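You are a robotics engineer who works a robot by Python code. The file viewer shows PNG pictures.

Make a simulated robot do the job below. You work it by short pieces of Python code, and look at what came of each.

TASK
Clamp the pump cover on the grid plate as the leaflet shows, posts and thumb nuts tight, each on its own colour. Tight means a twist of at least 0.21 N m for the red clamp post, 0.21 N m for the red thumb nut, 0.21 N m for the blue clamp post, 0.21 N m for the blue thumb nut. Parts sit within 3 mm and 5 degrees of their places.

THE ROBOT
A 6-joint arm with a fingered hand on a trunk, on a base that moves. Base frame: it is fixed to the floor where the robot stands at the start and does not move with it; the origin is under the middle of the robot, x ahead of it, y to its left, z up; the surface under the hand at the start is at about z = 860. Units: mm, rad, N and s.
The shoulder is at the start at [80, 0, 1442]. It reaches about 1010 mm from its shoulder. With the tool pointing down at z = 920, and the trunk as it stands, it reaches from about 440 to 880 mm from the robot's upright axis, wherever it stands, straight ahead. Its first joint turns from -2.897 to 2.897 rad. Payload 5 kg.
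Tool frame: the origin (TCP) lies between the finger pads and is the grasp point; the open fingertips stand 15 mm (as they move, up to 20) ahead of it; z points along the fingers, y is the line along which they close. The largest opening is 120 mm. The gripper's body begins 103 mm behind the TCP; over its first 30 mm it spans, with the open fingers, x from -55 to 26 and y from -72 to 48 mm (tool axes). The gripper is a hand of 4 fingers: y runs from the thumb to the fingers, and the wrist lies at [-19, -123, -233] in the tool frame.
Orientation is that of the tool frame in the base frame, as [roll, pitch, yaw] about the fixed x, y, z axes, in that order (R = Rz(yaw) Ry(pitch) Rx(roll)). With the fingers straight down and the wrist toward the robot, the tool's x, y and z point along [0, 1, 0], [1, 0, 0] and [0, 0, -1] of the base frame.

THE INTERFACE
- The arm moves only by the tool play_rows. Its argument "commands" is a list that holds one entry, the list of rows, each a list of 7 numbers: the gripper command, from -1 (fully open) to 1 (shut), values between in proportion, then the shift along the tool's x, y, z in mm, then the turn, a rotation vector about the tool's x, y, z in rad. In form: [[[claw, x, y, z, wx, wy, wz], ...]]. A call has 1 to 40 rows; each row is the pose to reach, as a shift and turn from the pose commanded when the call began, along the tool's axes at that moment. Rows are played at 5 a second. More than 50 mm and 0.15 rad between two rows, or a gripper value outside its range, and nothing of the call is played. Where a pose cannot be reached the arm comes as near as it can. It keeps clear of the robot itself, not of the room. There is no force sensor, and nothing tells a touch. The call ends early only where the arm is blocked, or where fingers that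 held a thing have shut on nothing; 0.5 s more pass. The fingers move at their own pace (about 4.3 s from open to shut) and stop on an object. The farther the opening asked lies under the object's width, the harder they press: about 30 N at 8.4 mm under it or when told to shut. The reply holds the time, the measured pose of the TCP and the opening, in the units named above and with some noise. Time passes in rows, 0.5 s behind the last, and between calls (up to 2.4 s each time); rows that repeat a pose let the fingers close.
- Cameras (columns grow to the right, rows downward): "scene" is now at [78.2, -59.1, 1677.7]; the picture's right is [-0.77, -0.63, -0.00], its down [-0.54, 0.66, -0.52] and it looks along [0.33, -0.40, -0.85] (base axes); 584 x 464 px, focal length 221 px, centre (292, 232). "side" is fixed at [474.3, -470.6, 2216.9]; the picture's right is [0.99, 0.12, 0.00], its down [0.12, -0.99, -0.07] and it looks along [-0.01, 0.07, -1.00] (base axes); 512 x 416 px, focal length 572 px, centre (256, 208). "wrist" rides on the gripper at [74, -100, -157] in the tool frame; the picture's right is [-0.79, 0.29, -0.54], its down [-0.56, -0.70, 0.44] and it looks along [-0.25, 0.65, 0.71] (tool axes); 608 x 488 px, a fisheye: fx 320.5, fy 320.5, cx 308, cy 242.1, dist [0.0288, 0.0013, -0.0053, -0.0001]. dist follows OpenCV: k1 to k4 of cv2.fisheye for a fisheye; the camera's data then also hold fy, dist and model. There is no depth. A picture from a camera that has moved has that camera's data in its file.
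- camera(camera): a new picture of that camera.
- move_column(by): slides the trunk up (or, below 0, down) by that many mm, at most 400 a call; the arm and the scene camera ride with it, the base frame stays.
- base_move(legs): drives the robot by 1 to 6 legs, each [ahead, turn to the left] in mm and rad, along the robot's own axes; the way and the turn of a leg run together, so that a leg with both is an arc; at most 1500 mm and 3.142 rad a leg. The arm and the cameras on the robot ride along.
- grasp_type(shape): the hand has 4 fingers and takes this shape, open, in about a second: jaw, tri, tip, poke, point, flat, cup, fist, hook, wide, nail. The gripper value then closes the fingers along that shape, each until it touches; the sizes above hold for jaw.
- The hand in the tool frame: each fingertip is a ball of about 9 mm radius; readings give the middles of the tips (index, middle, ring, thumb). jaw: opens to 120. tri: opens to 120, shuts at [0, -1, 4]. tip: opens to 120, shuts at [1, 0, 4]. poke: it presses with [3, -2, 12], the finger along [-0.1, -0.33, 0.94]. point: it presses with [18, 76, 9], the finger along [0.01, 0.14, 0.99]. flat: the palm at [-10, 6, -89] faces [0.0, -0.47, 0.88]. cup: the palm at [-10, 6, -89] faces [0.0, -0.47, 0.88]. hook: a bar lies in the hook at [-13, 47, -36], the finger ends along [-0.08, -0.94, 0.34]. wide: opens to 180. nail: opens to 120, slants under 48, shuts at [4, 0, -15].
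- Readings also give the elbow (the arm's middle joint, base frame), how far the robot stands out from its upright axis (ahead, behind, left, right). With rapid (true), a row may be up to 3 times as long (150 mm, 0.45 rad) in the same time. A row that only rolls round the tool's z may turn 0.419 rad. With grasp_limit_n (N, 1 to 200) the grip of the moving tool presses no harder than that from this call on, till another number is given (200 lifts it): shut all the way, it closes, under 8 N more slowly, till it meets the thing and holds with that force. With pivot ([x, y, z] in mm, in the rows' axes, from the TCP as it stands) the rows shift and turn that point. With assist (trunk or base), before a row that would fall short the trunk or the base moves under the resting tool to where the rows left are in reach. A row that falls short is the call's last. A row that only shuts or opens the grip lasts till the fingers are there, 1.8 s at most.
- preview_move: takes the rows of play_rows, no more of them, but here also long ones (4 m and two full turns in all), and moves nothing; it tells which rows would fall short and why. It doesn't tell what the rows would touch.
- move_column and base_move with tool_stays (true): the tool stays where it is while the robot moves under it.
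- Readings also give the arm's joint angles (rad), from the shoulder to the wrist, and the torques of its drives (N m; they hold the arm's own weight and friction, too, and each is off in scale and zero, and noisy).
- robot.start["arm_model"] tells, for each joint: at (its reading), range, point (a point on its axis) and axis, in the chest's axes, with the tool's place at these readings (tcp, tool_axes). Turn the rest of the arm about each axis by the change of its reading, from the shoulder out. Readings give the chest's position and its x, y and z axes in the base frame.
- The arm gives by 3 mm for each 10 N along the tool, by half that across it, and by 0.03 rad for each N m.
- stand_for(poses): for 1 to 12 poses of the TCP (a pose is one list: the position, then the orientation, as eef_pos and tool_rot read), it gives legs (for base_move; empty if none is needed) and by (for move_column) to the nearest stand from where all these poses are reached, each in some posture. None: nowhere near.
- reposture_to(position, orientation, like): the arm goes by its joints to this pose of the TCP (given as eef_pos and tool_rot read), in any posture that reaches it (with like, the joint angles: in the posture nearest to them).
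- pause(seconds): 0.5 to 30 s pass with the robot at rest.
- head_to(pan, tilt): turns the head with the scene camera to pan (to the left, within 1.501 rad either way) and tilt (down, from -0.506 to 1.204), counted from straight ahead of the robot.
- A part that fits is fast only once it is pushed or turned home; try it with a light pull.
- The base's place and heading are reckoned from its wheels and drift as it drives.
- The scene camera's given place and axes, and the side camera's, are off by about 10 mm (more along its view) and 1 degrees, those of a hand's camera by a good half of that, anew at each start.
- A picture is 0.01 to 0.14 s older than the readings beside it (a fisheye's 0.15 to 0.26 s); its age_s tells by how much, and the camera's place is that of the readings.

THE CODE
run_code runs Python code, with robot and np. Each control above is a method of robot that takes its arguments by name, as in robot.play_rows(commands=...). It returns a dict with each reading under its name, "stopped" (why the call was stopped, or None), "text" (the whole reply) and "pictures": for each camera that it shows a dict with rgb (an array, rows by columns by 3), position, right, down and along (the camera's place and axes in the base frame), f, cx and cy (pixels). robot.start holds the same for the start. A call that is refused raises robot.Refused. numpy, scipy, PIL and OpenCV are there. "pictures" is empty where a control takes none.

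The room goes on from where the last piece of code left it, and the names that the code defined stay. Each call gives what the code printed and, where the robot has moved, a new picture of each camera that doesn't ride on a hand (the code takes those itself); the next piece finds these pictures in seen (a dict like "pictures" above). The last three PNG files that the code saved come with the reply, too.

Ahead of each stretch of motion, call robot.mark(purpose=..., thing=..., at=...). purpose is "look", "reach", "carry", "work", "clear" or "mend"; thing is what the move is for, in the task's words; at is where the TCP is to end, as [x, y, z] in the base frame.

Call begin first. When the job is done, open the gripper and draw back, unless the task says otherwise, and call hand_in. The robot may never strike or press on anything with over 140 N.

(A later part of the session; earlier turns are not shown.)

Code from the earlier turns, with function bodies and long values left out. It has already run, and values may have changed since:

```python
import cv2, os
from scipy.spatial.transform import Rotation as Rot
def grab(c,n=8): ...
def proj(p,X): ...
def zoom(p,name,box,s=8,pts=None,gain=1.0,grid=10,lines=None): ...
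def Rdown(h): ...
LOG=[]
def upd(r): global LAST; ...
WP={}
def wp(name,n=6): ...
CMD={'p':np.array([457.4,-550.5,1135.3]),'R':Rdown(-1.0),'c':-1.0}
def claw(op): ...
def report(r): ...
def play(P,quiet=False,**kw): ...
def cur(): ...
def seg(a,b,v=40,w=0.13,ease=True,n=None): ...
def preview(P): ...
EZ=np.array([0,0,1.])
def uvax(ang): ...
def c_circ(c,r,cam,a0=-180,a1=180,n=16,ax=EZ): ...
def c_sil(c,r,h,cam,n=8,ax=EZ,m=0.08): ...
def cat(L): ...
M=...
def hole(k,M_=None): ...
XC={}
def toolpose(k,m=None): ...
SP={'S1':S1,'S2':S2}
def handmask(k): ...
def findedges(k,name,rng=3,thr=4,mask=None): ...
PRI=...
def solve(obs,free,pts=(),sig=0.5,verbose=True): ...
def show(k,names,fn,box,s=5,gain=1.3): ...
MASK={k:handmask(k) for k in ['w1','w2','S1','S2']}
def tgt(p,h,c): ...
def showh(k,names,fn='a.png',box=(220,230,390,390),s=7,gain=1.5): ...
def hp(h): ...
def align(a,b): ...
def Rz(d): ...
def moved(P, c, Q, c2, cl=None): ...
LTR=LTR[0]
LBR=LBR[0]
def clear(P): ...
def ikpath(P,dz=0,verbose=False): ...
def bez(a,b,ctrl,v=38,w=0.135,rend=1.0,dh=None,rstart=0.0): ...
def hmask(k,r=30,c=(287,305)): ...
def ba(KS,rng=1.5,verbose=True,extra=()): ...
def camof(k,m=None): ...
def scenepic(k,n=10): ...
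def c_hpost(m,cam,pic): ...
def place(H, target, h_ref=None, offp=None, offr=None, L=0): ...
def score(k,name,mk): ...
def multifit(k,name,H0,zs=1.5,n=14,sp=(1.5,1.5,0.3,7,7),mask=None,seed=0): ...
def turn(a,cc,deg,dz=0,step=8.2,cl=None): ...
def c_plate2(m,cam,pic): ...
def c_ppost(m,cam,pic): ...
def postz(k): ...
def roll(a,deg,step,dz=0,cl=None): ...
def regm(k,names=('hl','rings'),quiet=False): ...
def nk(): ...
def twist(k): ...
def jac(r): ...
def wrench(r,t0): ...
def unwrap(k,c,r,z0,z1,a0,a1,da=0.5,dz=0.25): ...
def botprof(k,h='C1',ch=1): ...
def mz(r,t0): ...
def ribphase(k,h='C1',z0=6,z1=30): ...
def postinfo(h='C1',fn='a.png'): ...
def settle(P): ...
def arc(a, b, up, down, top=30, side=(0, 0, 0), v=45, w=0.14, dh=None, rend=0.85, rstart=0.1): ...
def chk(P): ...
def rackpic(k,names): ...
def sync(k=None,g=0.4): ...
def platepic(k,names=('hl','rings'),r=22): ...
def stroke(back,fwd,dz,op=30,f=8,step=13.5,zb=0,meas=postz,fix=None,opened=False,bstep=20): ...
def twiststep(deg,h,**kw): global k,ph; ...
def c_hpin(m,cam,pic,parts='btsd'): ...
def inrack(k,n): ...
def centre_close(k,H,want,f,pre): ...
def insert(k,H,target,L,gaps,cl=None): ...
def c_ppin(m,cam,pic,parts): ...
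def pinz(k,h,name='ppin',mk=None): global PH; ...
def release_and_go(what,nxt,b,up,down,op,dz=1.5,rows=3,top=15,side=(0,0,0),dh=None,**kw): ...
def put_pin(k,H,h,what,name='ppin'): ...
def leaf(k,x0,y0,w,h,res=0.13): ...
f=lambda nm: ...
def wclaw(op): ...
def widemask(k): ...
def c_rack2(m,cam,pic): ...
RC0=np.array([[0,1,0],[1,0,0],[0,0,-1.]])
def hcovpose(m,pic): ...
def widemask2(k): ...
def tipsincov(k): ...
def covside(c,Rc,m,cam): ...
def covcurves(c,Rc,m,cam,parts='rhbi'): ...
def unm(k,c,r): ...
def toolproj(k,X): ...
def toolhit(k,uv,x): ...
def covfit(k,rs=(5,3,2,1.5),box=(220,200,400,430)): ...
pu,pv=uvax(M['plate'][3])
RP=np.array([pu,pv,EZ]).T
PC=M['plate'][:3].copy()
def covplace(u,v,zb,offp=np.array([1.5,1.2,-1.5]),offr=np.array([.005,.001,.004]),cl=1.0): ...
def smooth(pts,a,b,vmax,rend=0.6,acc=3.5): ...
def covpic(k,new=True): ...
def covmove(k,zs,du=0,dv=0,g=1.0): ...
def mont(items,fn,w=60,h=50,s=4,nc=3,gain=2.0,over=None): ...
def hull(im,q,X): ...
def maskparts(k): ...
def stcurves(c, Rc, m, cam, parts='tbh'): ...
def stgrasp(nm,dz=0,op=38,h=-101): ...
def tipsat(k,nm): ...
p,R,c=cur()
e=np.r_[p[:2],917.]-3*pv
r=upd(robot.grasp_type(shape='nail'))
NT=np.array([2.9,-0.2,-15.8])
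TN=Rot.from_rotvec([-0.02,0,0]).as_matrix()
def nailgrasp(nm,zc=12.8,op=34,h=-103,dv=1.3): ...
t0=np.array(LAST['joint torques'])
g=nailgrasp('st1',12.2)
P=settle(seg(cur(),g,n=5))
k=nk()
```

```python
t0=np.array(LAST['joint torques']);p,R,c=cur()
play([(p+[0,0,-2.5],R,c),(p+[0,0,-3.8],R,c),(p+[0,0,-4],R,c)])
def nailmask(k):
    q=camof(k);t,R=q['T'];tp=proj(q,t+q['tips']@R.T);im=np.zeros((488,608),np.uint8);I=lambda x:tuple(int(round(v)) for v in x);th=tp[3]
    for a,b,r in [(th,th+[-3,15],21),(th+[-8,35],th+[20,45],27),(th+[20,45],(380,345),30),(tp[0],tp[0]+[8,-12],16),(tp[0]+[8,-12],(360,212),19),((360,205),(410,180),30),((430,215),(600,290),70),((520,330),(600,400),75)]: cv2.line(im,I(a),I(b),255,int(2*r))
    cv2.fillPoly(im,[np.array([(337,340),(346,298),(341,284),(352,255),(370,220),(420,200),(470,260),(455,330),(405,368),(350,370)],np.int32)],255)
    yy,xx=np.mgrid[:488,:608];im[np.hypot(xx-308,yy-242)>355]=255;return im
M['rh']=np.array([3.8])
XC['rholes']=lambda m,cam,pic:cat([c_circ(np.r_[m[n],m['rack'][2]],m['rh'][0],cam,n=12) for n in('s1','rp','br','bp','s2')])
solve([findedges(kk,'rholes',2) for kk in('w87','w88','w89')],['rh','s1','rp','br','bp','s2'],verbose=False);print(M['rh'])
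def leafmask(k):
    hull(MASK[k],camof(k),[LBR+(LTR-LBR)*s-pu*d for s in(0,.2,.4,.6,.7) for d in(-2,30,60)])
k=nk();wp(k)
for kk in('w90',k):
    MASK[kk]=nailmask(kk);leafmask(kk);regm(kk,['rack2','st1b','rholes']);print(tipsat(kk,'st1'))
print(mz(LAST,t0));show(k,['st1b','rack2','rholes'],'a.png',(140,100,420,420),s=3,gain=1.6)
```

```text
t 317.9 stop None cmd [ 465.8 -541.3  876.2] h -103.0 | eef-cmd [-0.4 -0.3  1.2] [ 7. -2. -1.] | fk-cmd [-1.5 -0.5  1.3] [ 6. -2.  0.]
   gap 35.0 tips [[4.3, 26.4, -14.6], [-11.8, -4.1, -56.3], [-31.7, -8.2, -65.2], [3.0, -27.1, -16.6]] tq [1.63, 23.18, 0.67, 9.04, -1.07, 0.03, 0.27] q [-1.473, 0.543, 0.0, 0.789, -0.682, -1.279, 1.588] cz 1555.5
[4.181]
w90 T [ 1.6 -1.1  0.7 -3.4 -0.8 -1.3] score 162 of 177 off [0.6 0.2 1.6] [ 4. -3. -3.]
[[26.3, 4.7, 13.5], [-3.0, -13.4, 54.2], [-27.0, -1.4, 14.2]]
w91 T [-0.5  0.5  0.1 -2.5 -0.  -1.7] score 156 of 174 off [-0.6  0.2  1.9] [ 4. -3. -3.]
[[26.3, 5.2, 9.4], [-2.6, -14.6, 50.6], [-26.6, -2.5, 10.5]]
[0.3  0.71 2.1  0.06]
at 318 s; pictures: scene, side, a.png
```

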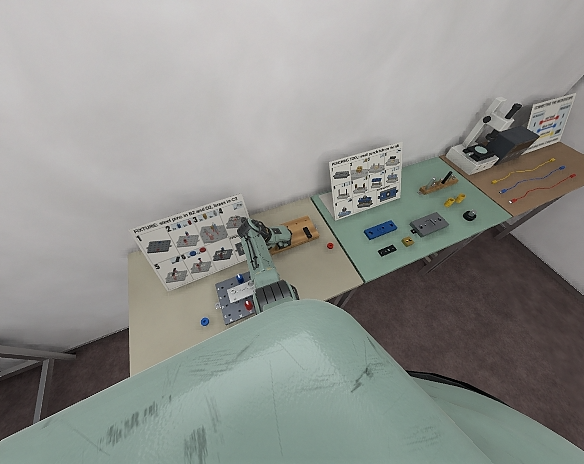

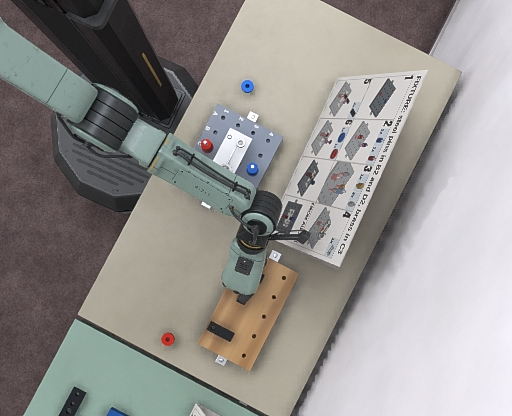

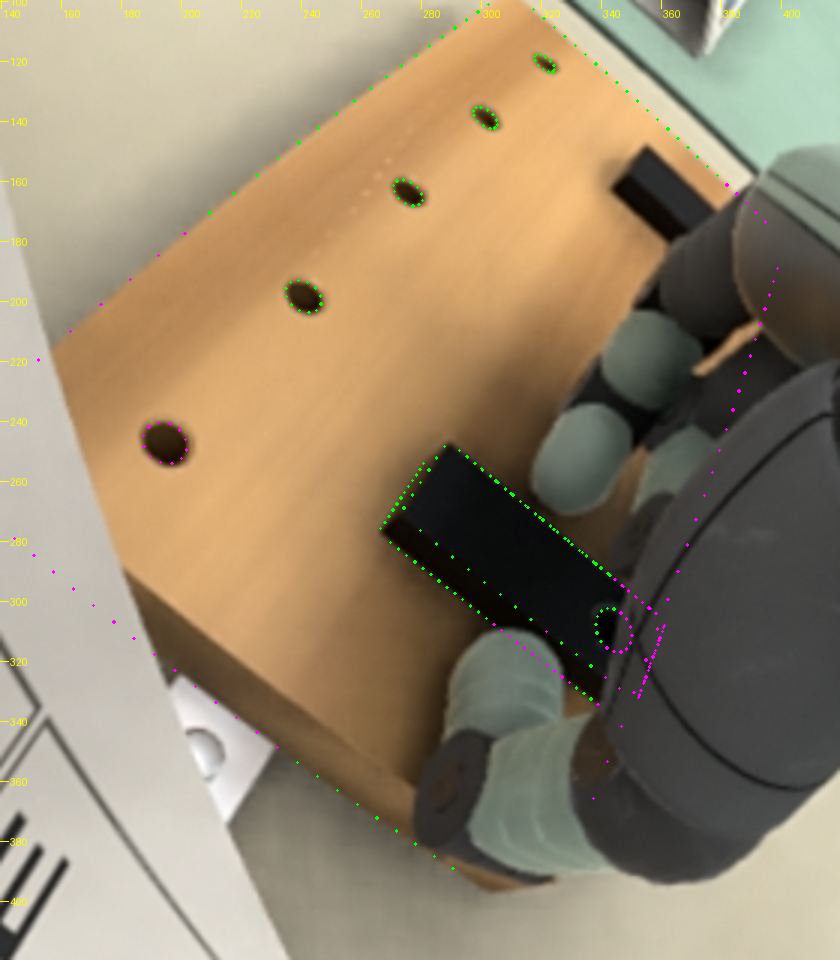

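```python
p,R,c=cur();g=p+[0,0,-0.9]
play([(g,R,claw(28)),(g,R,1.0)],grasp_limit_n=8)
k=nk();wp(k);MASK[k]=nailmask(k);leafmask(k);regm(k,['rack2','rholes']);print(tipsat(k,'st1'),mz(LAST,t0))
def hstpose(m,pic):
    t,R=pic['T'];h=m['HS'];return t+R@h[:3],R@Rot.from_rotvec(h[3:]/100).as_matrix()@RC0
XC['hst']=lambda m,cam,pic:stcurves(*hstpose(m,pic),m,cam)
def stinit(k,nm):
    t,Ra=toolpose(k);Rc=np.array([*uvax(M[nm][2]),EZ]).T
    M['HS']=np.r_[Ra.T@(np.r_[M[nm][:2],M['rack'][2]+M['std'][2]]-t),Rot.from_matrix(Ra.T@Rc@RC0.T).as_rotvec()*100];print('before',M['HS'].round(1))
def stfit(k,rs=(4,3,2,1.5),sr=5,mk=None):
    PRI['HS']=(M['HS'].copy(),np.array([5,5,3,sr,sr,20.]));mk=nailmask(k) if mk is None else mk
    for rng in rs: solve([findedges(k,'hst',rng,mask=mk,thr=2.5)],['HS'],verbose=rng==1.5)
    h=M['HS'];Rr=Rot.from_rotvec(h[3:]/100).as_matrix()@RC0;print('tips',((WP[k]['tips'][[0,3]]-h[:3])@Rr).round(1).tolist())
    m0=MASK[k];MASK[k]=mk;show(k,['hst'],'a.png',(240,220,380,360),s=6,gain=2);MASK[k]=m0
stinit(k,'st1');stfit(k,sr=0.5)
```

```text
t 319.1 stop None cmd [ 465.8 -541.3  875.3] h -103.0 | eef-cmd [-2.1  1.6  0.8] [ 8. -4. -0.] | fk-cmd [-1.7 -1.3  0.7] [ 7. -3. -3.]
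   gap 22.0 tips [[4.0, 18.8, -15.6], [-12.3, -4.3, -66.1], [-32.8, -7.7, -73.4], [3.0, -18.6, -18.0]] tq [1.2, 22.26, 0.61, 8.9, -1.03, -0.19, 0.15] q [-1.471, 0.546, 0.0, 0.78, -0.682, -1.274, 1.593] cz 1555.4
w92 T [ 1.  -0.4 -0.1 -2.   1.2 -2.8] score 85 of 94 off [-0.2 -0.2  1. ] [ 6. -3. -4.]
[[19.1, 4.5, 8.3], [-2.6, -14.6, 58.5], [-18.0, -1.0, 10.2]] [-0.86 -0.18  1.53 -0.01]
before [  1.8  -0.7 -16.7   1.4  -0.2  12. ]
HS [  1.82   0.49 -16.6    1.3   -0.2   10.23] +- [0.18 0.42 0.54 0.47 0.46 0.58]
[('w92', 'hst', 53, 0.09)]
tips [[18.0, 4.0, -0.8], [-19.1, -0.8, 1.2]]
at 319 s; pictures: scene, side, a.png
```

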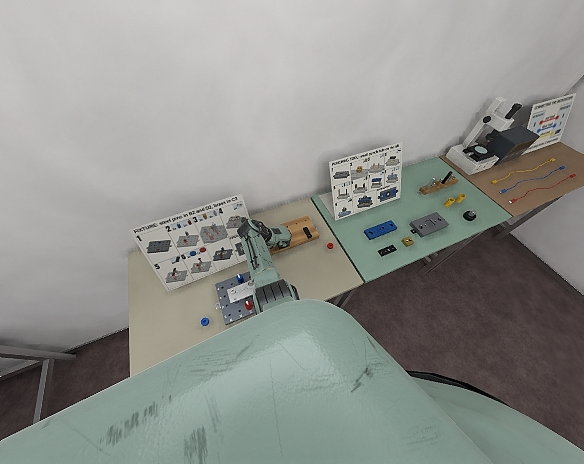

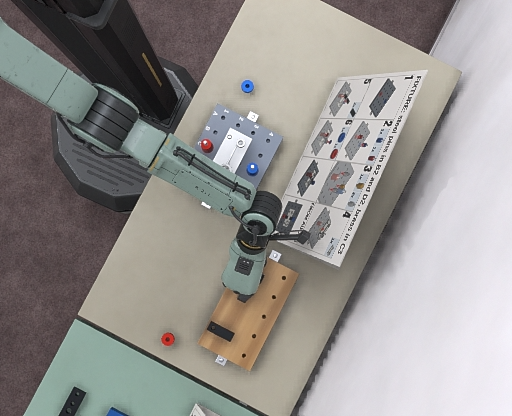

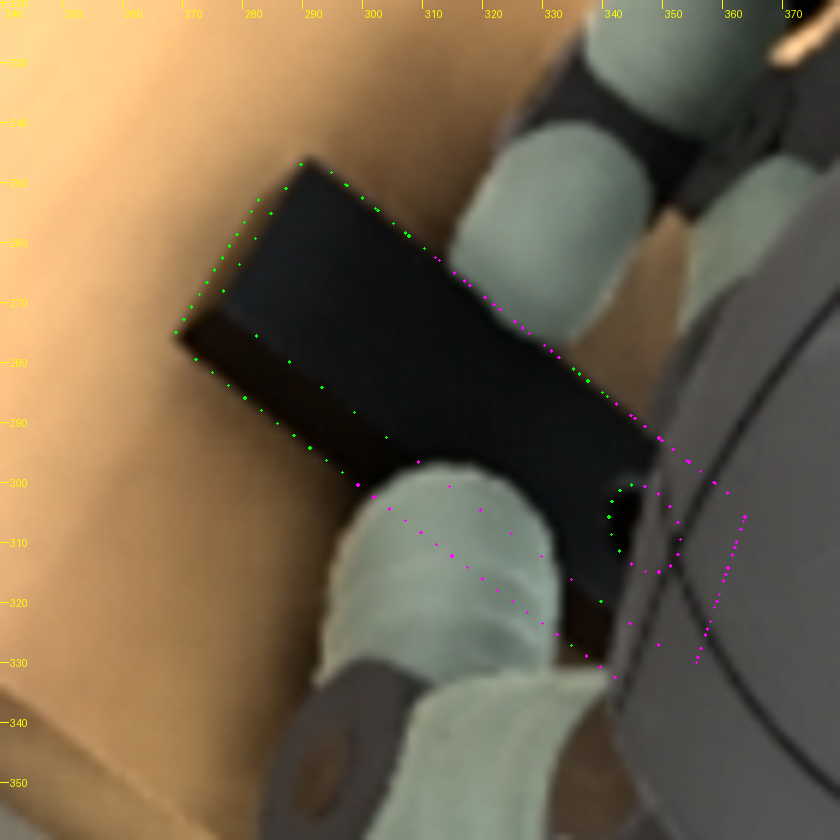

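```python
p,R,c=cur();robot.mark(purpose='carry',thing='clamp strap',at=(hole('C1')+18*pv+[0,0,34]).round(1).tolist())
play([(p+[0,0,z],R,c) for z in (2.5,8,15,19.5,20)])
k=nk();wp(k);MASK[k]=nailmask(k);leafmask(k);regm(k,['rack2','rholes']);stfit(k,sr=10);print(hstpose(M,camof(k)))
zoom(camof(k),'b.png',(200,200,400,400),4,gain=1.8)
```

```text
t 320.6 stop None cmd [ 465.8 -541.3  895.3] h -103.0 | eef-cmd [-0.7 -0.1  1.3] [ 8. -3. -0.] | fk-cmd [-2.  -0.  -0.3] [ 8. -1. -2.]
   gap 20.6 tips [[5.1, 17.9, -16.4], [-12.0, -3.7, -68.2], [-33.2, -4.9, -77.4], [3.1, -18.8, -16.8]] tq [1.27, 23.96, 0.73, 9.78, -1.21, -0.11, 0.18] q [-1.473, 0.518, 0.0, 0.888, -0.668, -1.339, 1.541] cz 1555.4
w93 T [ 0.5  0.3 -1.2 -2.   2.1 -1.7] score 97 of 112 off [-0.6  0.2 -0.4] [ 6. -1. -3.]
HS [  2.45  -0.39 -17.06   1.35  -0.1    7.23] +- [0.22 0.5  0.69 1.37 1.05 0.81]
[('w93', 'hst', 54, 0.11)]
tips [[18.1, 4.0, -0.4], [-18.4, -0.7, -0.5]]
(array([ 467.749, -541.03 ,  912.   ]), array([[-0.298,  0.955,  0.001],
       [-0.955, -0.298,  0.001],
       [ 0.001, -0.001,  1.   ]]))
at 321 s; pictures: scene, side, a.png, b.png
```

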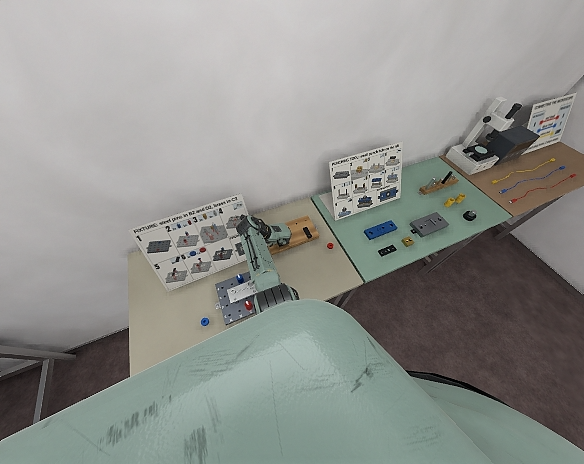

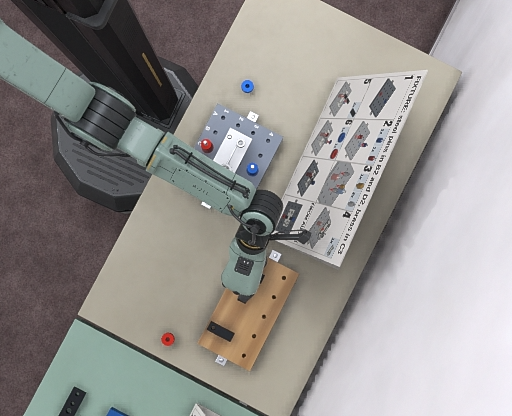

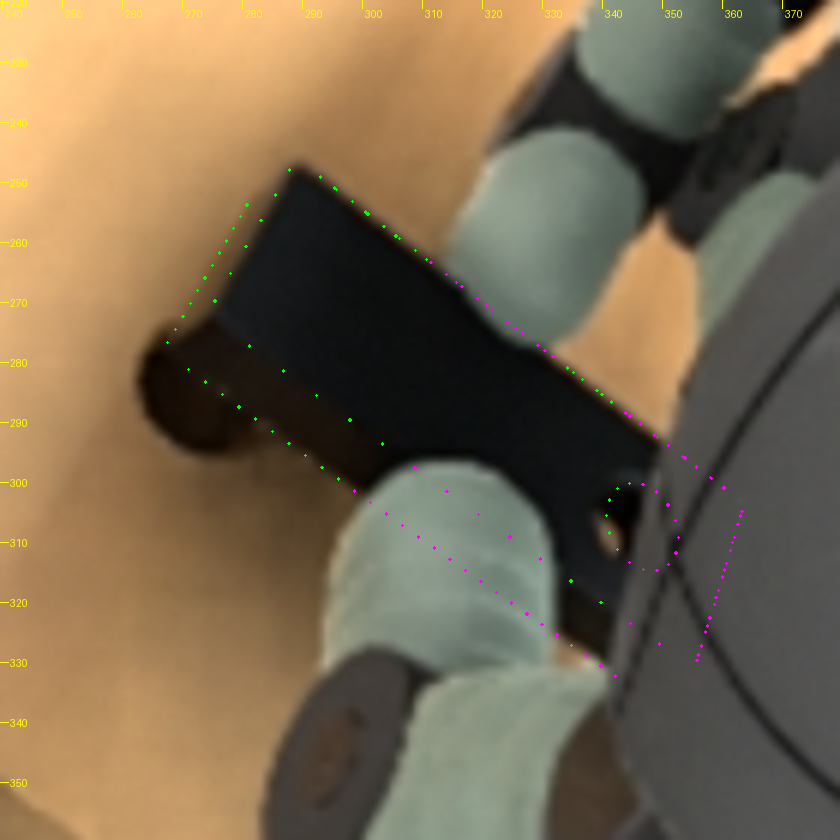

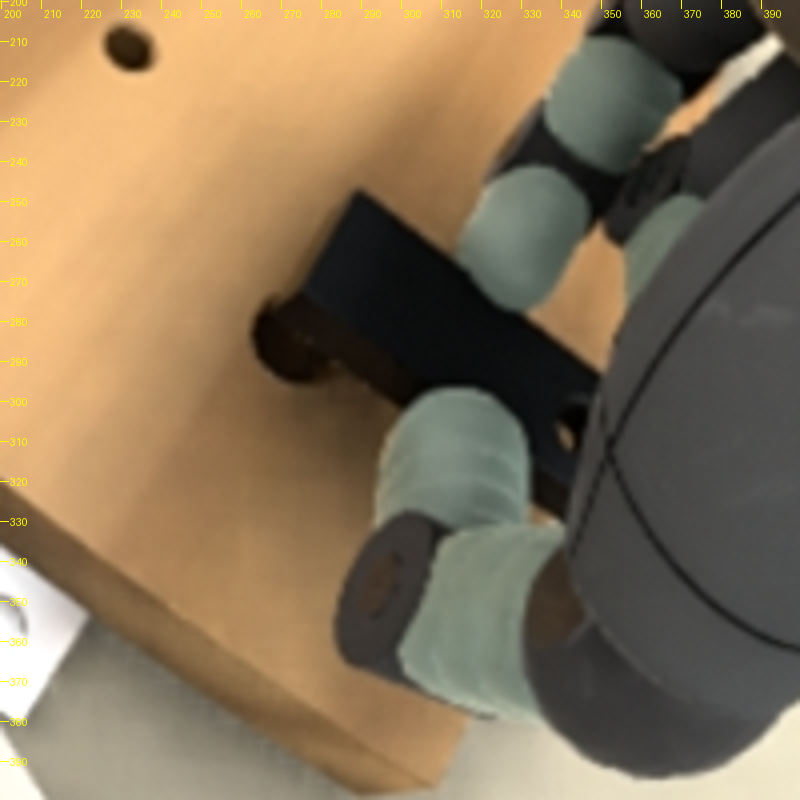

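```python
def stplace(hn,z,ang,offp=np.array([0.,0.5,0.]),cl=1.0):
    h=M['HS'];Rs=np.array([*uvax(ang),EZ]).T;Ra=Rs@(Rot.from_rotvec(h[3:]/100).as_matrix()@RC0).T
    c=hole(hn)+[0,0,z+M['std'][2]]+Rs[:,1]*M['std'][3];return (c-Ra@h[:3]-offp,Ra,cl)
b=stplace('C1',71,M['plate'][3])
a=cur();P=smooth([a[0]+[-8,10,30],a[0]+[-45,70,54],b[0]+[25,-55,12]],a,b,30,rend=0.8);chk(P)
play(P)
def stpic(k,hn,ang,new=True,sr=4):
    if new: wp(k)
    MASK[k]=nailmask(k);M.setdefault('T'+k,np.zeros(6));stfit(k,(3,2,1.5),sr=sr);maskparts(k);c,Rc=hstpose(M,camof(k));hull(MASK[k],camof(k),[c+Rc@[i*13,j*33,z] for i in(-1,1) for j in(-1,1) for z in(-11,0)])
    regm(k,['hl','pl2']);c,Rc=hstpose(M,camof(k));hb=c+Rc@[0,-M['std'][3],-M['std'][2]]
    print('hole bottom',((hb-hole(hn))@RP).round(2),'rot',np.degrees(Rot.from_matrix(np.array([*uvax(ang),EZ])@Rc).as_rotvec()).round(1))
k=nk();stpic(k,'C1',M['plate'][3]);show(k,['hl','pl2'],'b.png',(60,120,420,480),s=3)
```

```text
16 rows; leaflet 12.4 ik 0.05
[[465, -540, 901, -103], [462, -537, 914, -103], [456, -529, 928, -104], [442, -509, 940, -104], [427, -483, 948, -104], [415, -458, 950, -104], [405, -432, 951, -105], [397, -406, 952, -105], [388, -378, 953, -105], [380, -351, 953, -106], [370, -325, 953, -106], [359, -300, 950, -106], [351, -282, 945, -106], [346, -272, 942, -106], [345, -268, 941, -106], [344, -268, 941, -106]]
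t 324.3 stop None cmd [ 344.4 -268.   941.2] h -106.0 | eef-cmd [-1.1 -0.4  1.8] [6. 2. 8.] | fk-cmd [-1.2 -1.7  1.6] [5. 1. 6.]
   gap 20.2 tips [[5.1, 17.9, -16.4], [-12.0, -3.7, -68.2], [-33.2, -4.9, -77.4], [3.1, -18.8, -16.8]] tq [1.13, 13.81, 0.68, 10.0, -1.2, -0.33, 0.12] q [-1.998, 0.072, 0.0, 1.679, -0.649, -1.958, 1.784] cz 1555.4
HS [  2.45  -0.4  -17.48   5.89  -0.71   7.98] +- [0.21 0.47 0.66 1.4  1.07 0.85]
[('w94', 'hst', 51, 0.09)]
tips [[18.1, 4.1, 0.0], [-18.3, -0.8, -1.8]]
w94 T [-0.5  0.4  0.1  0.6  0.  -0.4] score 90 of 143 off [-1.4 -0.9  1.9] [6. 1. 7.]
hole bottom [ 1.39 -0.84 73.57] rot [-0.6  2.9 -0.1]
at 324 s; pictures: scene, side, a.png, b.png
```

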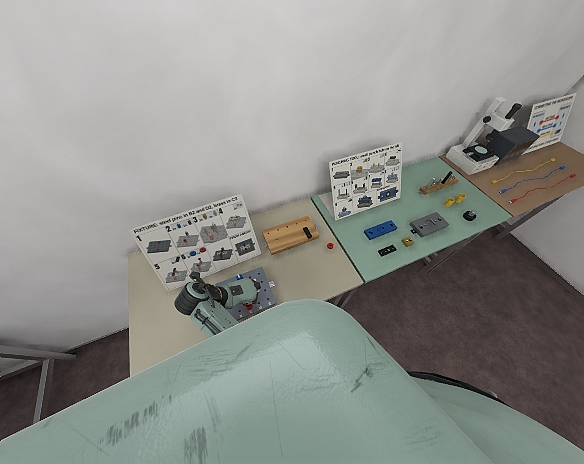

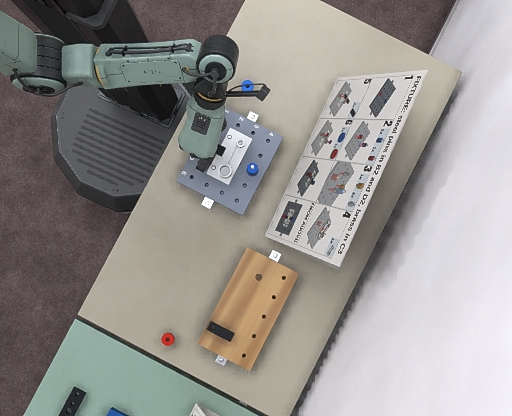

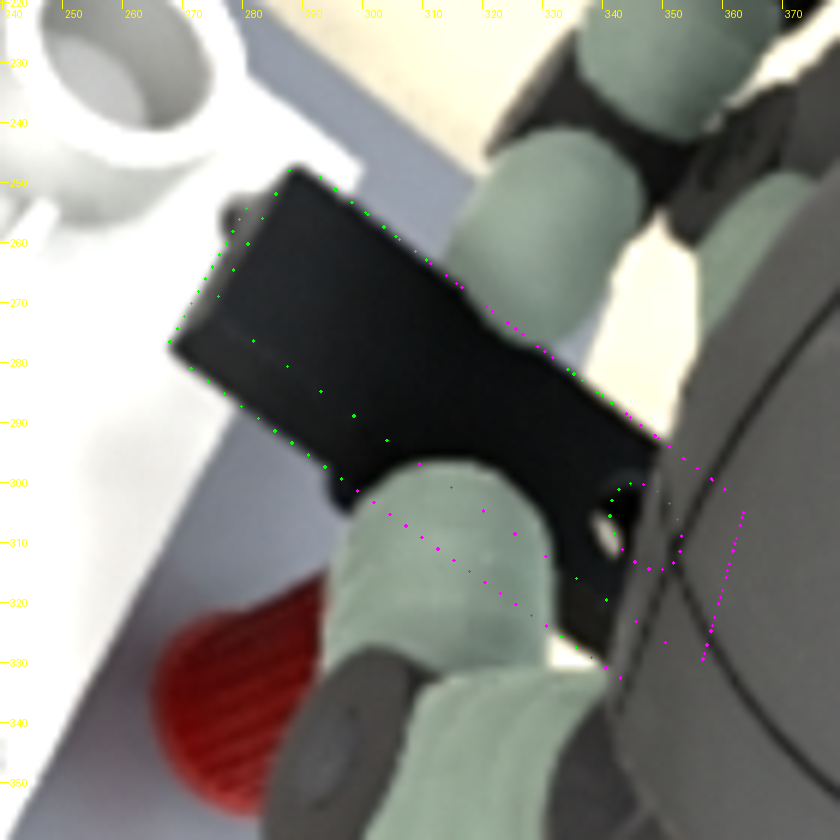

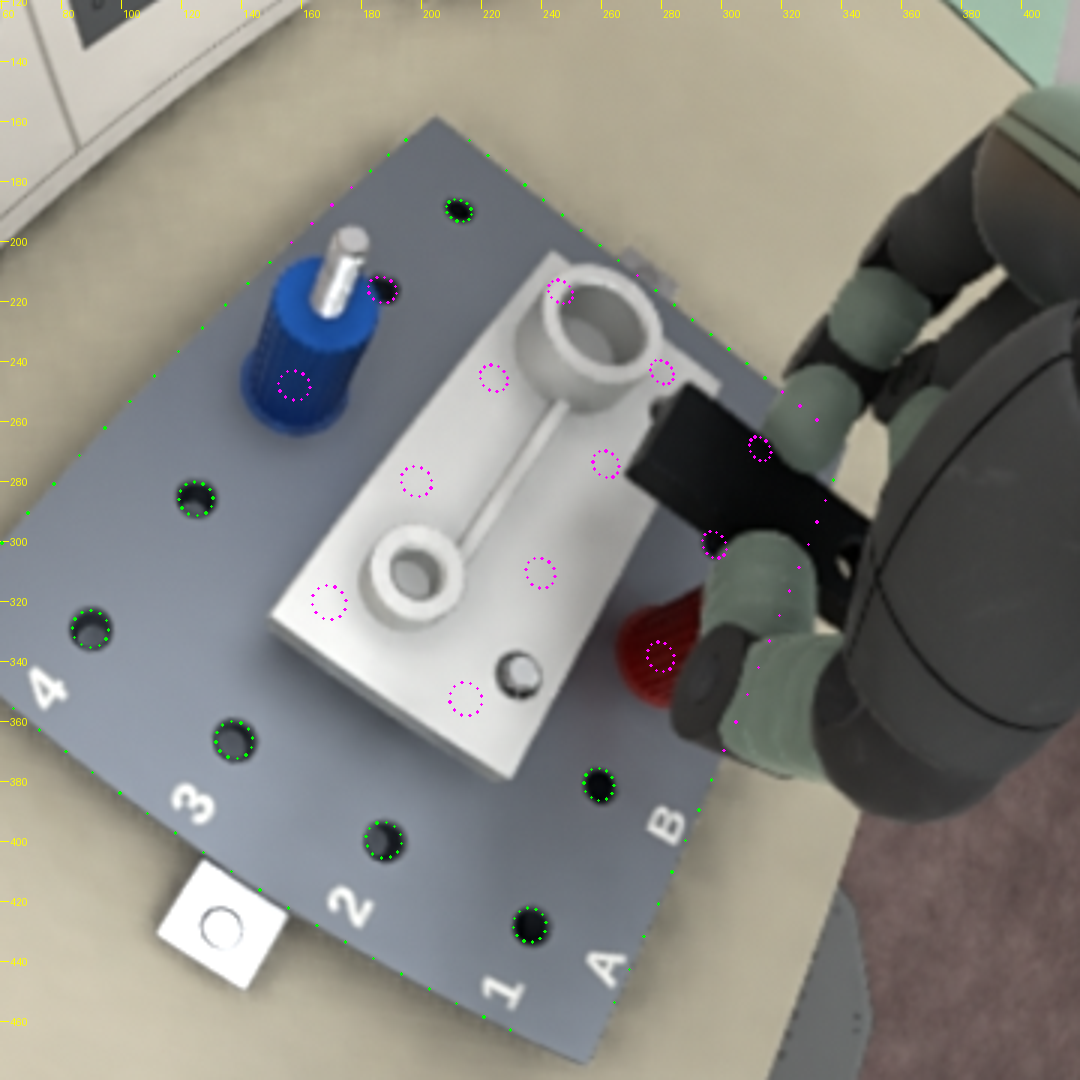

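```python
HSP=np.array([2.45,-0.39,-17.1,1.8,-0.3,7.5])
def stfit(k,rs=(3,2,1.5),sr=1,mk=None):
    PRI['HS']=(HSP.copy(),np.array([3,3,0.5,sr*0.7,sr*3,10.]));mk=nailmask(k) if mk is None else mk
    for rng in rs: solve([findedges(k,'hst',rng,mask=mk,thr=2.5)],['HS'],verbose=rng==1.5)
    h=M['HS'];Rr=Rot.from_rotvec(h[3:]/100).as_matrix()@RC0;print('tips',((WP[k]['tips'][[0,3]]-h[:3])@Rr).round(1).tolist())
    m0=MASK[k];MASK[k]=mk;show(k,['hst'],'a.png',(240,220,380,360),s=6,gain=1.6);MASK[k]=m0
XC['studs']=lambda m,cam,pic:cat([x for hn in('C1','C4') for x in (c_circ(hole(hn)+[0,0,65.2],3.6,cam,n=12),c_sil(hole(hn)+[0,0,41],3.9,24,cam,8),c_circ(hole(hn)+[0,0,40.7],12.1,cam,n=24))])
def stmove(k,hn,ang,zs,du=0,dv=0,g=0.6):
    c,Rc=hstpose(M,camof(k));pt=c+Rc@[0,-M['std'][3],-M['std'][2]];rv=Rot.from_matrix(np.array([*uvax(ang),EZ]).T@Rc.T).as_rotvec();Q=Rot.from_rotvec(rv*[g,g,max(g,0.9)]).as_matrix();sync(k,0.4);a=cur()
    return [moved(a,pt,Q,hole(hn)+du*pu+dv*pv+[0,0,z]) for z in zs]
A1=M['plate'][3];stpic(k,'C1',A1,False)
play(stmove(k,'C1',A1,[70.5,67.6,67.3]))
k=nk();stpic(k,'C1',A1);show(k,['hl','pl2','studs'],'b.png',(120,170,380,400),s=4)
```

```text
HS [  2.34  -0.18 -17.13   5.16  -0.85   7.99] +- [0.14 0.3  0.4  1.28 1.1  0.87]
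[('w94', 'hst', 50, 0.09)]
tips [[17.8, 4.2, 0.2], [-18.6, -0.7, -1.3]]
w94 T [-0.5  0.4  0.1  0.6  0.2 -0.4] score 91 of 145 off [-1.4 -0.9  1.9] [6. 1. 7.]
hole bottom [ 1.69 -0.94 73.24] rot [-0.7  2.4 -0.1]
t 325.1 stop None cmd [ 344.5 -267.9  937.4] h -105.8 | eef-cmd [ 1.2  1.6 -1.7] [5. 0. 3.] | fk-cmd [-0.  -1.1 -1.7] [ 3. -0.  2.]
   gap 20.2 tips [[5.1, 17.9, -16.4], [-12.0, -3.7, -68.2], [-33.2, -4.9, -77.4], [3.1, -18.8, -16.8]] tq [1.43, 13.16, 0.76, 9.87, -1.21, -0.38, 0.27] q [-2.014, 0.077, 0.0, 1.642, -0.667, -1.944, 1.812] cz 1555.4
HS [  2.32  -0.16 -17.08   4.47  -0.81   7.92] +- [0.14 0.29 0.4  1.36 1.03 0.8 ]
[('w95', 'hst', 51, 0.11)]
tips [[17.8, 4.2, 0.1], [-18.6, -0.7, -1.1]]
w95 T [-0.1 -0.7  0.3 -1.4  0.5 -0.6] score 90 of 132 off [ 0.6 -0.6 -1. ] [3. 0. 3.]
hole bottom [ 0.48  0.76 66.24] rot [-0.2  0.6 -0. ]
at 325 s; pictures: scene, side, a.png, b.png
```

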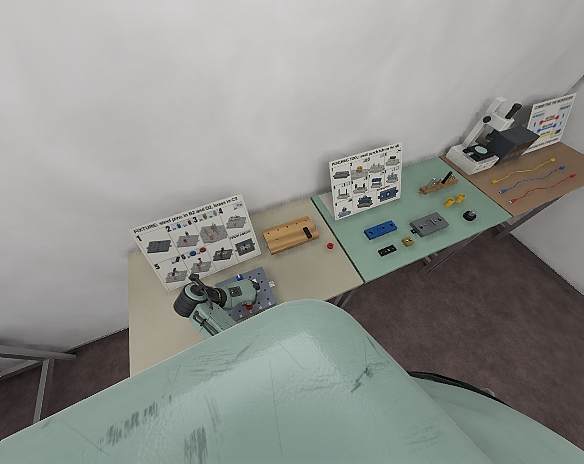

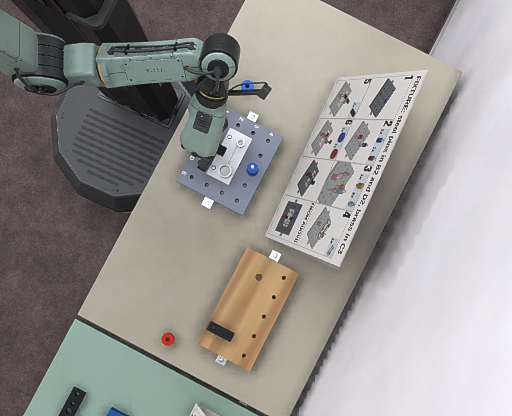

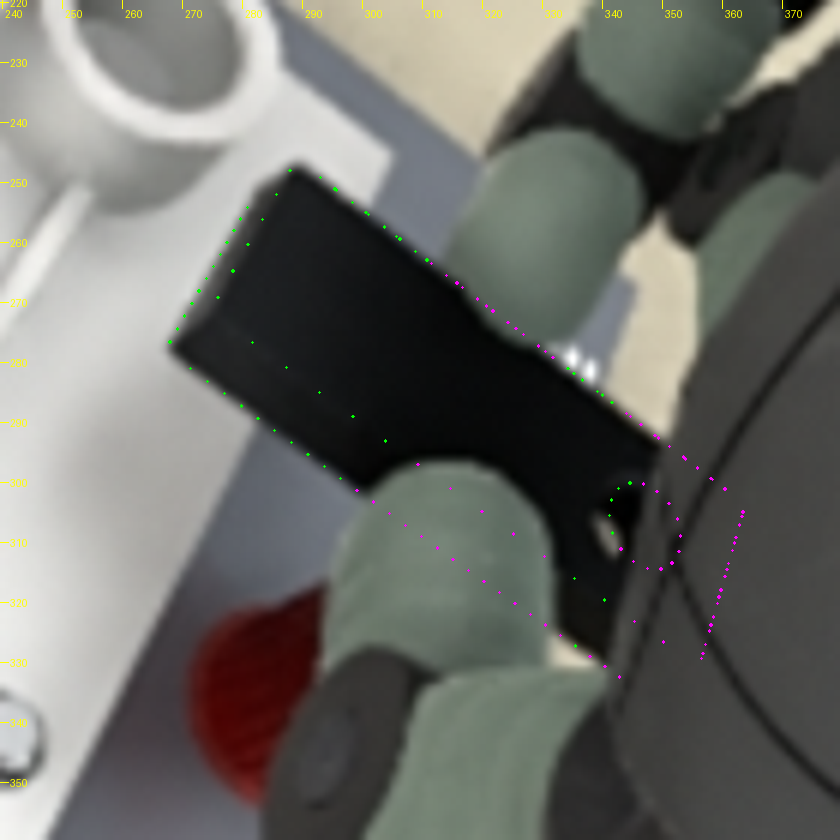

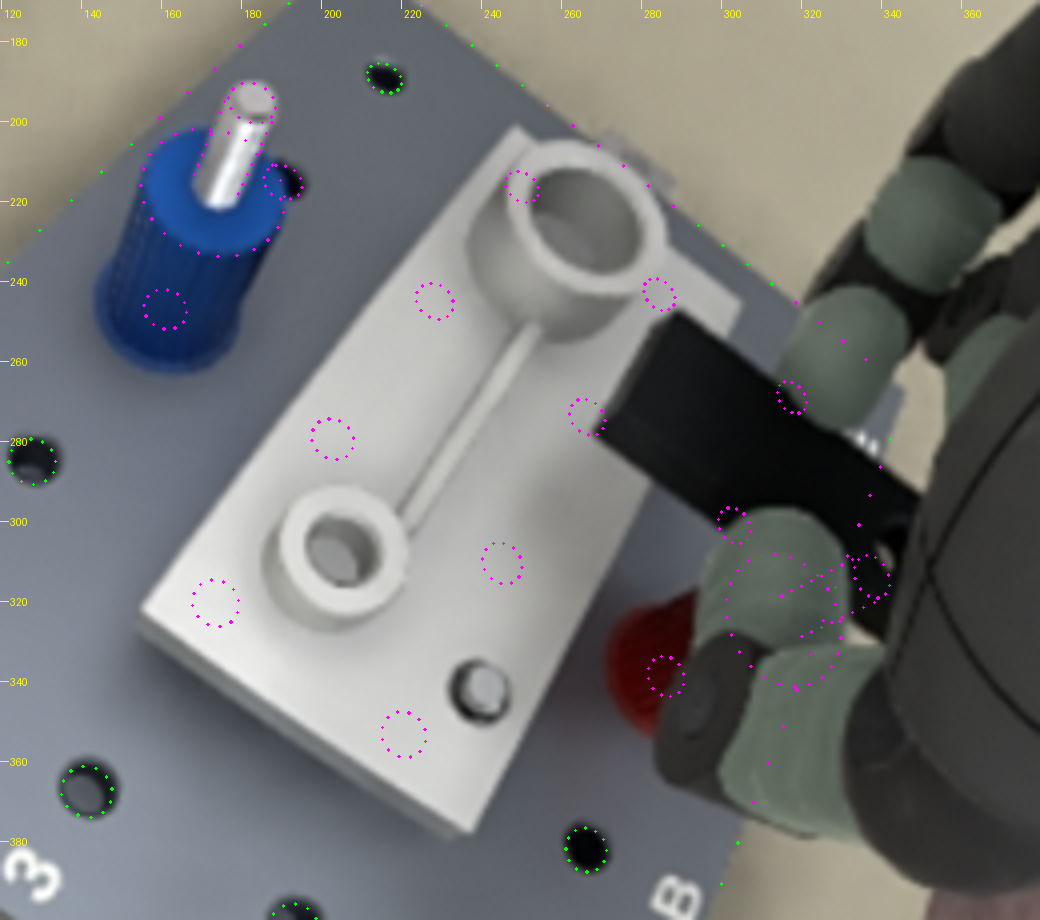

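```python
t0=np.array(LAST['joint torques'])
play(stmove(k,'C1',A1,[65.8,64.3,62.2,60.3,60],du=0.1,dv=0.15,g=0.3))
k=nk();stpic(k,'C1',A1);print(mz(LAST,t0))
```

```text
t 326.3 stop None cmd [ 344.6 -268.   930.2] h -105.7 | eef-cmd [-1.1  1.2  0.1] [ 7. -1. -0.] | fk-cmd [0.2 0.3 0.1] [ 7. -3. -0.]
   gap 20.2 tips [[5.1, 17.9, -16.4], [-12.0, -3.7, -68.2], [-33.2, -4.9, -77.4], [3.1, -18.8, -16.8]] tq [0.5, 13.86, 0.52, 9.34, -1.22, -0.39, 0.28] q [-2.016, 0.077, 0.0, 1.627, -0.661, -1.932, 1.826] cz 1555.4
HS [  2.33  -0.14 -17.17   5.02  -1.16   7.74] +- [0.14 0.3  0.41 1.38 1.06 0.83]
[('w96', 'hst', 47, 0.08)]
tips [[17.8, 4.2, 0.2], [-18.6, -0.7, -1.3]]
w96 T [-0.4 -0.5  0.2  0.3 -0.6  1.8] score 89 of 126 off [-0.5  0.3  0.4] [ 7. -3.  1.]
hole bottom [ 0.01 -0.41 60.55] rot [-0.3  1.1  0.1]
[-0.09 -1.   -0.03  0.03]
at 326 s; pictures: scene, side, a.png
```

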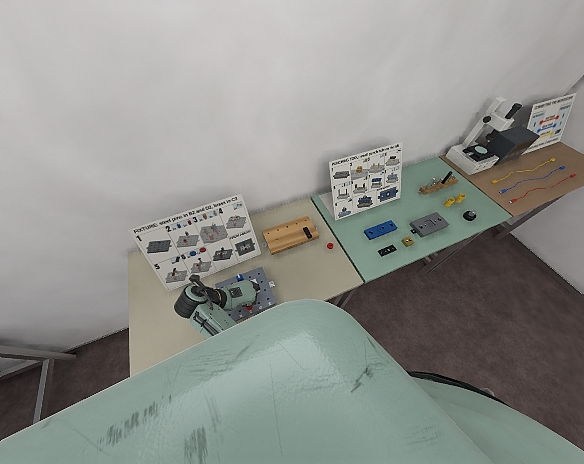

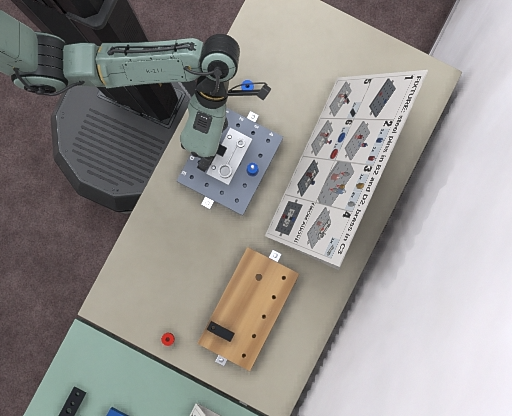

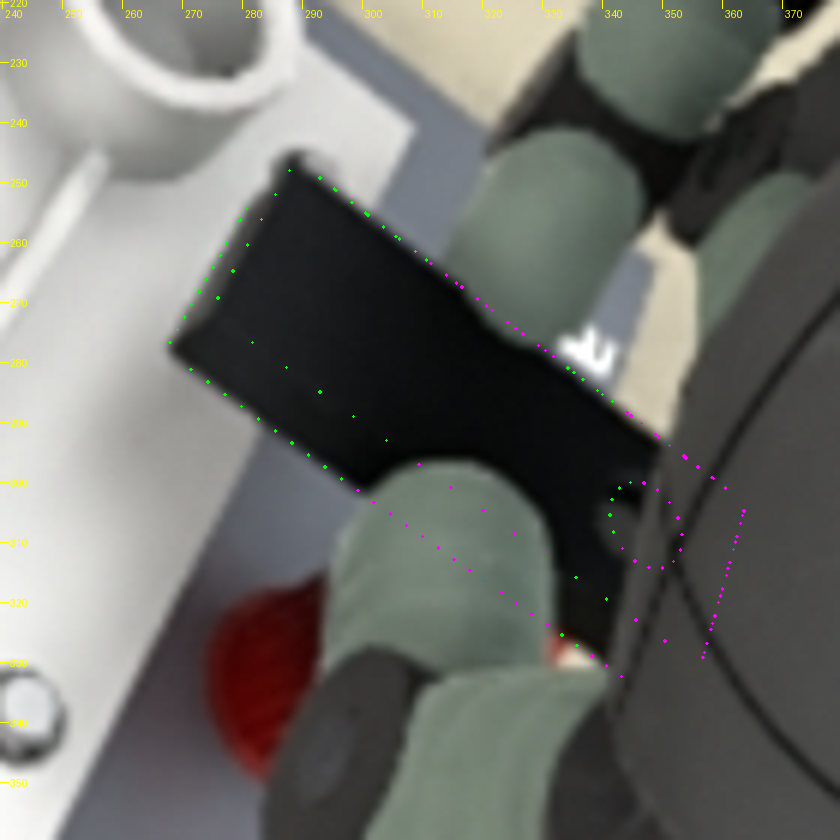

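```python
t0=np.array(LAST['joint torques'])
play(stmove(k,'C1',A1,[58.5,54.5,50,46,43,41,40.2,40],du=0.0,dv=-0.1,g=0.3))
k=nk();stpic(k,'C1',A1);print(mz(LAST,t0));zoom(camof(k),'b.png',(160,170,400,400),4,gain=1.4)
```

```text
t 327.9 stop None cmd [ 344.5 -267.8  910.1] h -105.7 | eef-cmd [0.1 0.2 0.9] [-5. -1.  0.] | fk-cmd [ 0.7 -0.3  2. ] [-3. -3.  2.]
   gap 20.4 tips [[5.1, 17.9, -16.4], [-12.0, -3.7, -68.2], [-33.2, -4.9, -77.4], [2.8, -19.7, -17.6]] tq [0.75, 12.47, 0.87, 9.01, -1.13, -0.2, 0.22] q [-2.021, 0.079, 0.0, 1.566, -0.66, -1.888, 1.866] cz 1555.5
HS [  1.89  -0.13 -17.02   1.86  -2.76   8.43] +- [0.14 0.31 0.42 1.58 1.1  0.84]
[('w97', 'hst', 49, 0.13)]
tips [[17.7, 4.7, -0.2], [-19.6, -0.7, 0.2]]
w97 T [-0.5  0.1 -0.3  0.2 -1.4  1. ] score 86 of 125 off [ 0.3 -0.6  1.9] [-4. -3.  1.]
hole bottom [ 0.61 -0.25 41.96] rot [-0.8 -1.5 -0.4]
[ 0.39  0.69  2.12 -0.08]
at 328 s; pictures: scene, side, a.png, b.png
```

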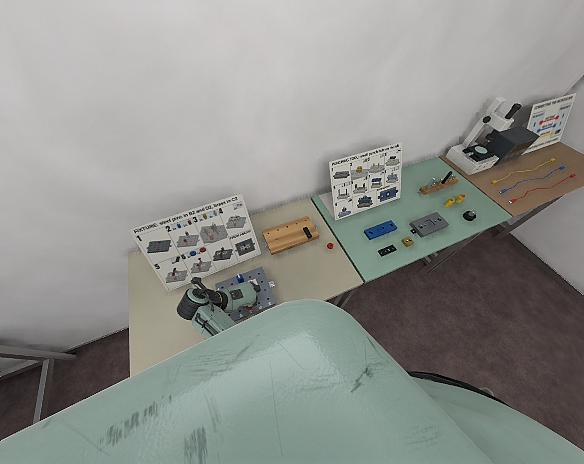

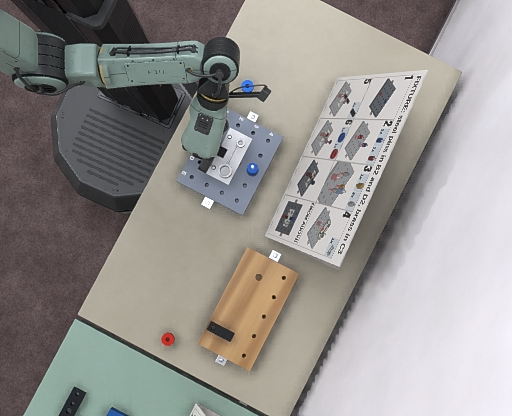

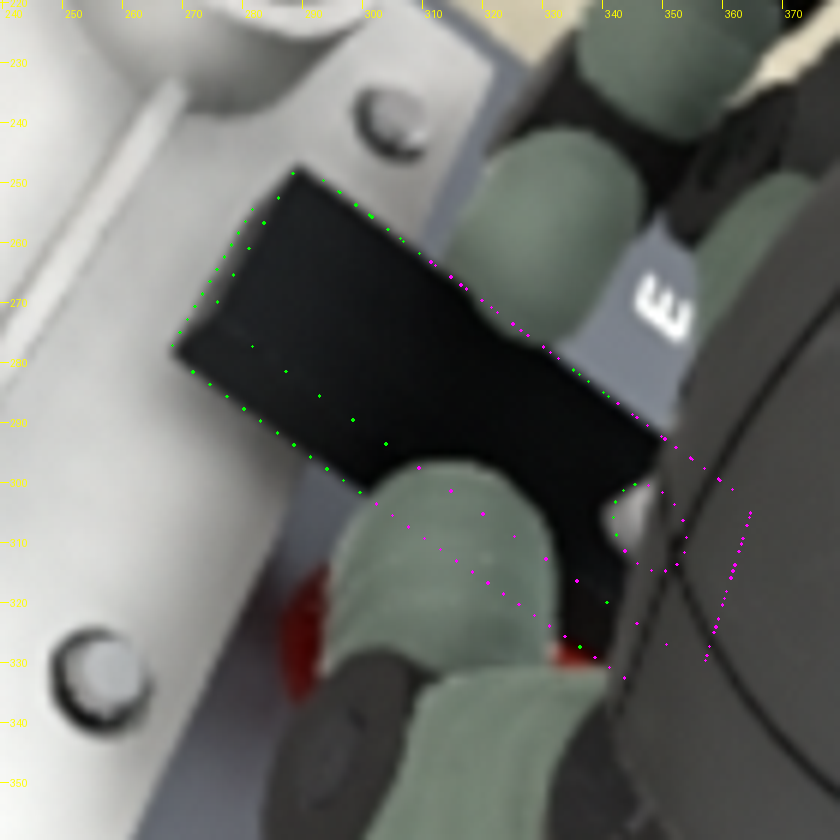

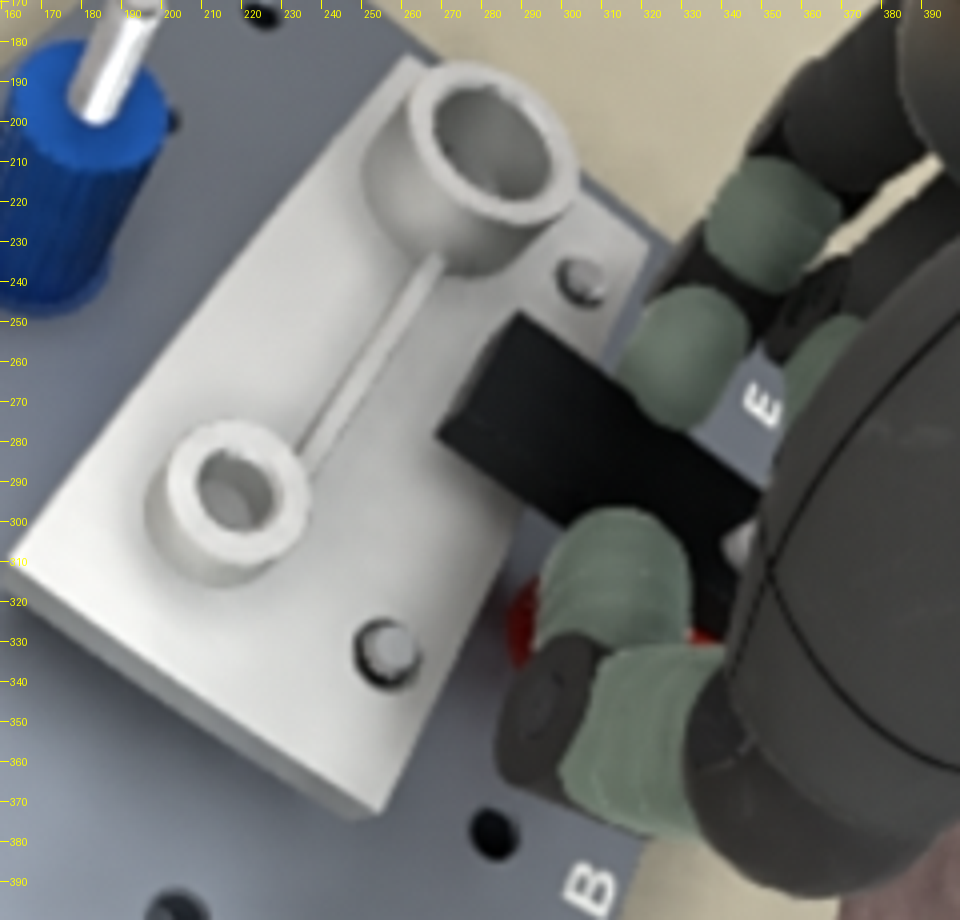

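```python
TN=Rot.from_rotvec([-0.035,0,0]).as_matrix();NT=np.array([3.4,-0.2,-15.8])
b=nailgrasp('st2',25,h=-104,dv=1.6);p,R,c=cur();a=(p+[0,0,1],R,claw(34))
P=smooth([a[0]+[0,0,16],a[0]+[-1,-14,40],a[0]+[8,-100,54],b[0]+[-12,70,32]],a,b,40,rend=0.8);chk(P);print(ikpath(P+[nailgrasp('st2',8,h=-104)]))
print(preview([nailgrasp('st2',7,h=-104)])['text'])
```

```text
16 rows; leaflet 76.9 ik 0.05
[[344, -268, 918, -106], [344, -270, 936, -106], [344, -289, 954, -105], [347, -328, 962, -105], [353, -370, 965, -105], [359, -409, 964, -105], [366, -448, 960, -105], [375, -487, 954, -105], [383, -525, 946, -104], [392, -563, 938, -104], [399, -601, 928, -104], [406, -637, 916, -104], [410, -663, 904, -104], [413, -678, 896, -104], [414, -682, 893, -104], [414, -683, 893, -104]]
[0.1, 0.07, 0.05, 0.1, 0.16, 0.23, 0.3, 0.37, 0.45, 0.53, 0.62, 0.72, 0.79, 0.66, 0.61, 0.6, 0.45]
every row is in reach
fingertips at the last pose, as now bent (base frame): [[413.0, -700.0, 893.0], [402.0, -674.0, 945.0], [381.0, -666.0, 953.0], [420.0, -664.0, 894.0]]
every row is in reach
fingertips at the last pose, as now bent (base frame): [[413.0, -700.0, 893.0], [402.0, -674.0, 945.0], [381.0, -666.0, 953.0], [420.0, -664.0, 894.0]]
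at 328 s; pictures: scene, side
```

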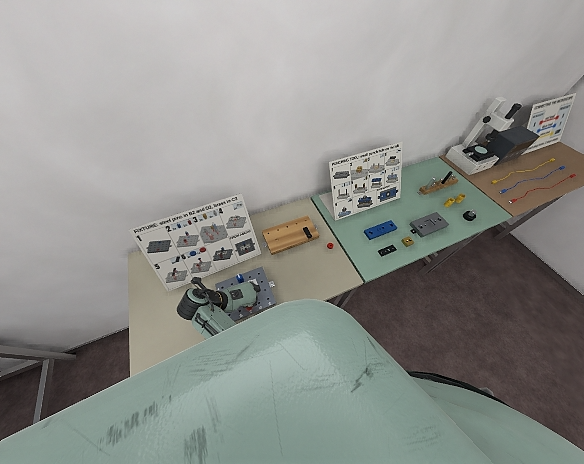

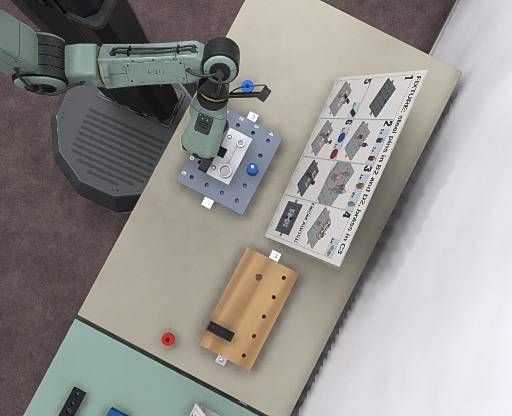

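```python
P=smooth([a[0]+[0,0,14],a[0]+[-1,-12,32],a[0]+[8,-100,41],b[0]+[-12,70,28]],a,b,40,rend=0.8,acc=4.2)
robot.mark(purpose='clear',thing='clamp strap',at=(p+[0,0,30]).round(1).tolist())
play([(p+[0,0,0.4],R,claw(34)),(p+[0,0,0.7],R,claw(34)),a],quiet=True)
robot.mark(purpose='reach',thing='clamp strap',at=nailgrasp('st2',8,h=-104)[0].round(1).tolist())
play(P)
k=nk();wp(k);MASK[k]=nailmask(k);regm(k,['rack2','st2b','rholes']);print(tipsat(k,'st2'));show(k,['st2b','rack2','rholes'],'a.png',(40,160,420,488),s=3,gain=1.4)
SP['S5']=grab('side',6);MASK['S5']=handmask('S5')
for nm,hn,ang in(('sA','C1',A1),('sB','C4',A1+180)):
    M[nm]=np.r_[hole(hn)[:2],PC[2]+51,ang];PRI[nm]=(M[nm].copy(),np.array([1,1,1.5,10]))
    XC[nm]=(lambda nm:lambda m,cam,pic:stcurves(m[nm][:3]+uvax(m[nm][3])[1]*m['std'][3],np.array([*uvax(m[nm][3]),EZ]).T,m,cam,'b'))(nm)
show('S5',['sA','cov2'],'b.png',(170,100,290,220),s=7,gain=1.0)
```

```text
t 333.7 stop None cmd [ 413.6 -682.7  893. ] h -104.0 | eef-cmd [-2.  -0.2  1. ] [-5.  0. -4.] | fk-cmd [-1.6  0.1  1.4] [-3.  1. -3.]
   gap 33.7 tips [[3.1, 26.0, -15.5], [-12.3, -3.8, -56.4], [-33.9, -8.1, -66.5], [2.6, -26.4, -16.9]] tq [1.0, 25.98, 0.98, 10.02, -1.16, 0.14, 0.28] q [-1.225, 0.641, 0.0, 0.653, -0.71, -1.108, 1.442] cz 1556.1
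w98 T [ 0.1 -0.5  0.2 -1.1  3.4 -0.2] score 146 of 178 off [-1.4 -0.8  1.5] [-5.  4. -4.]
[[27.3, 2.9, 27.2], [-2.5, -15.4, 66.9], [-24.8, -2.8, 26.5]]
at 334 s; pictures: scene, side, a.png, b.png
```

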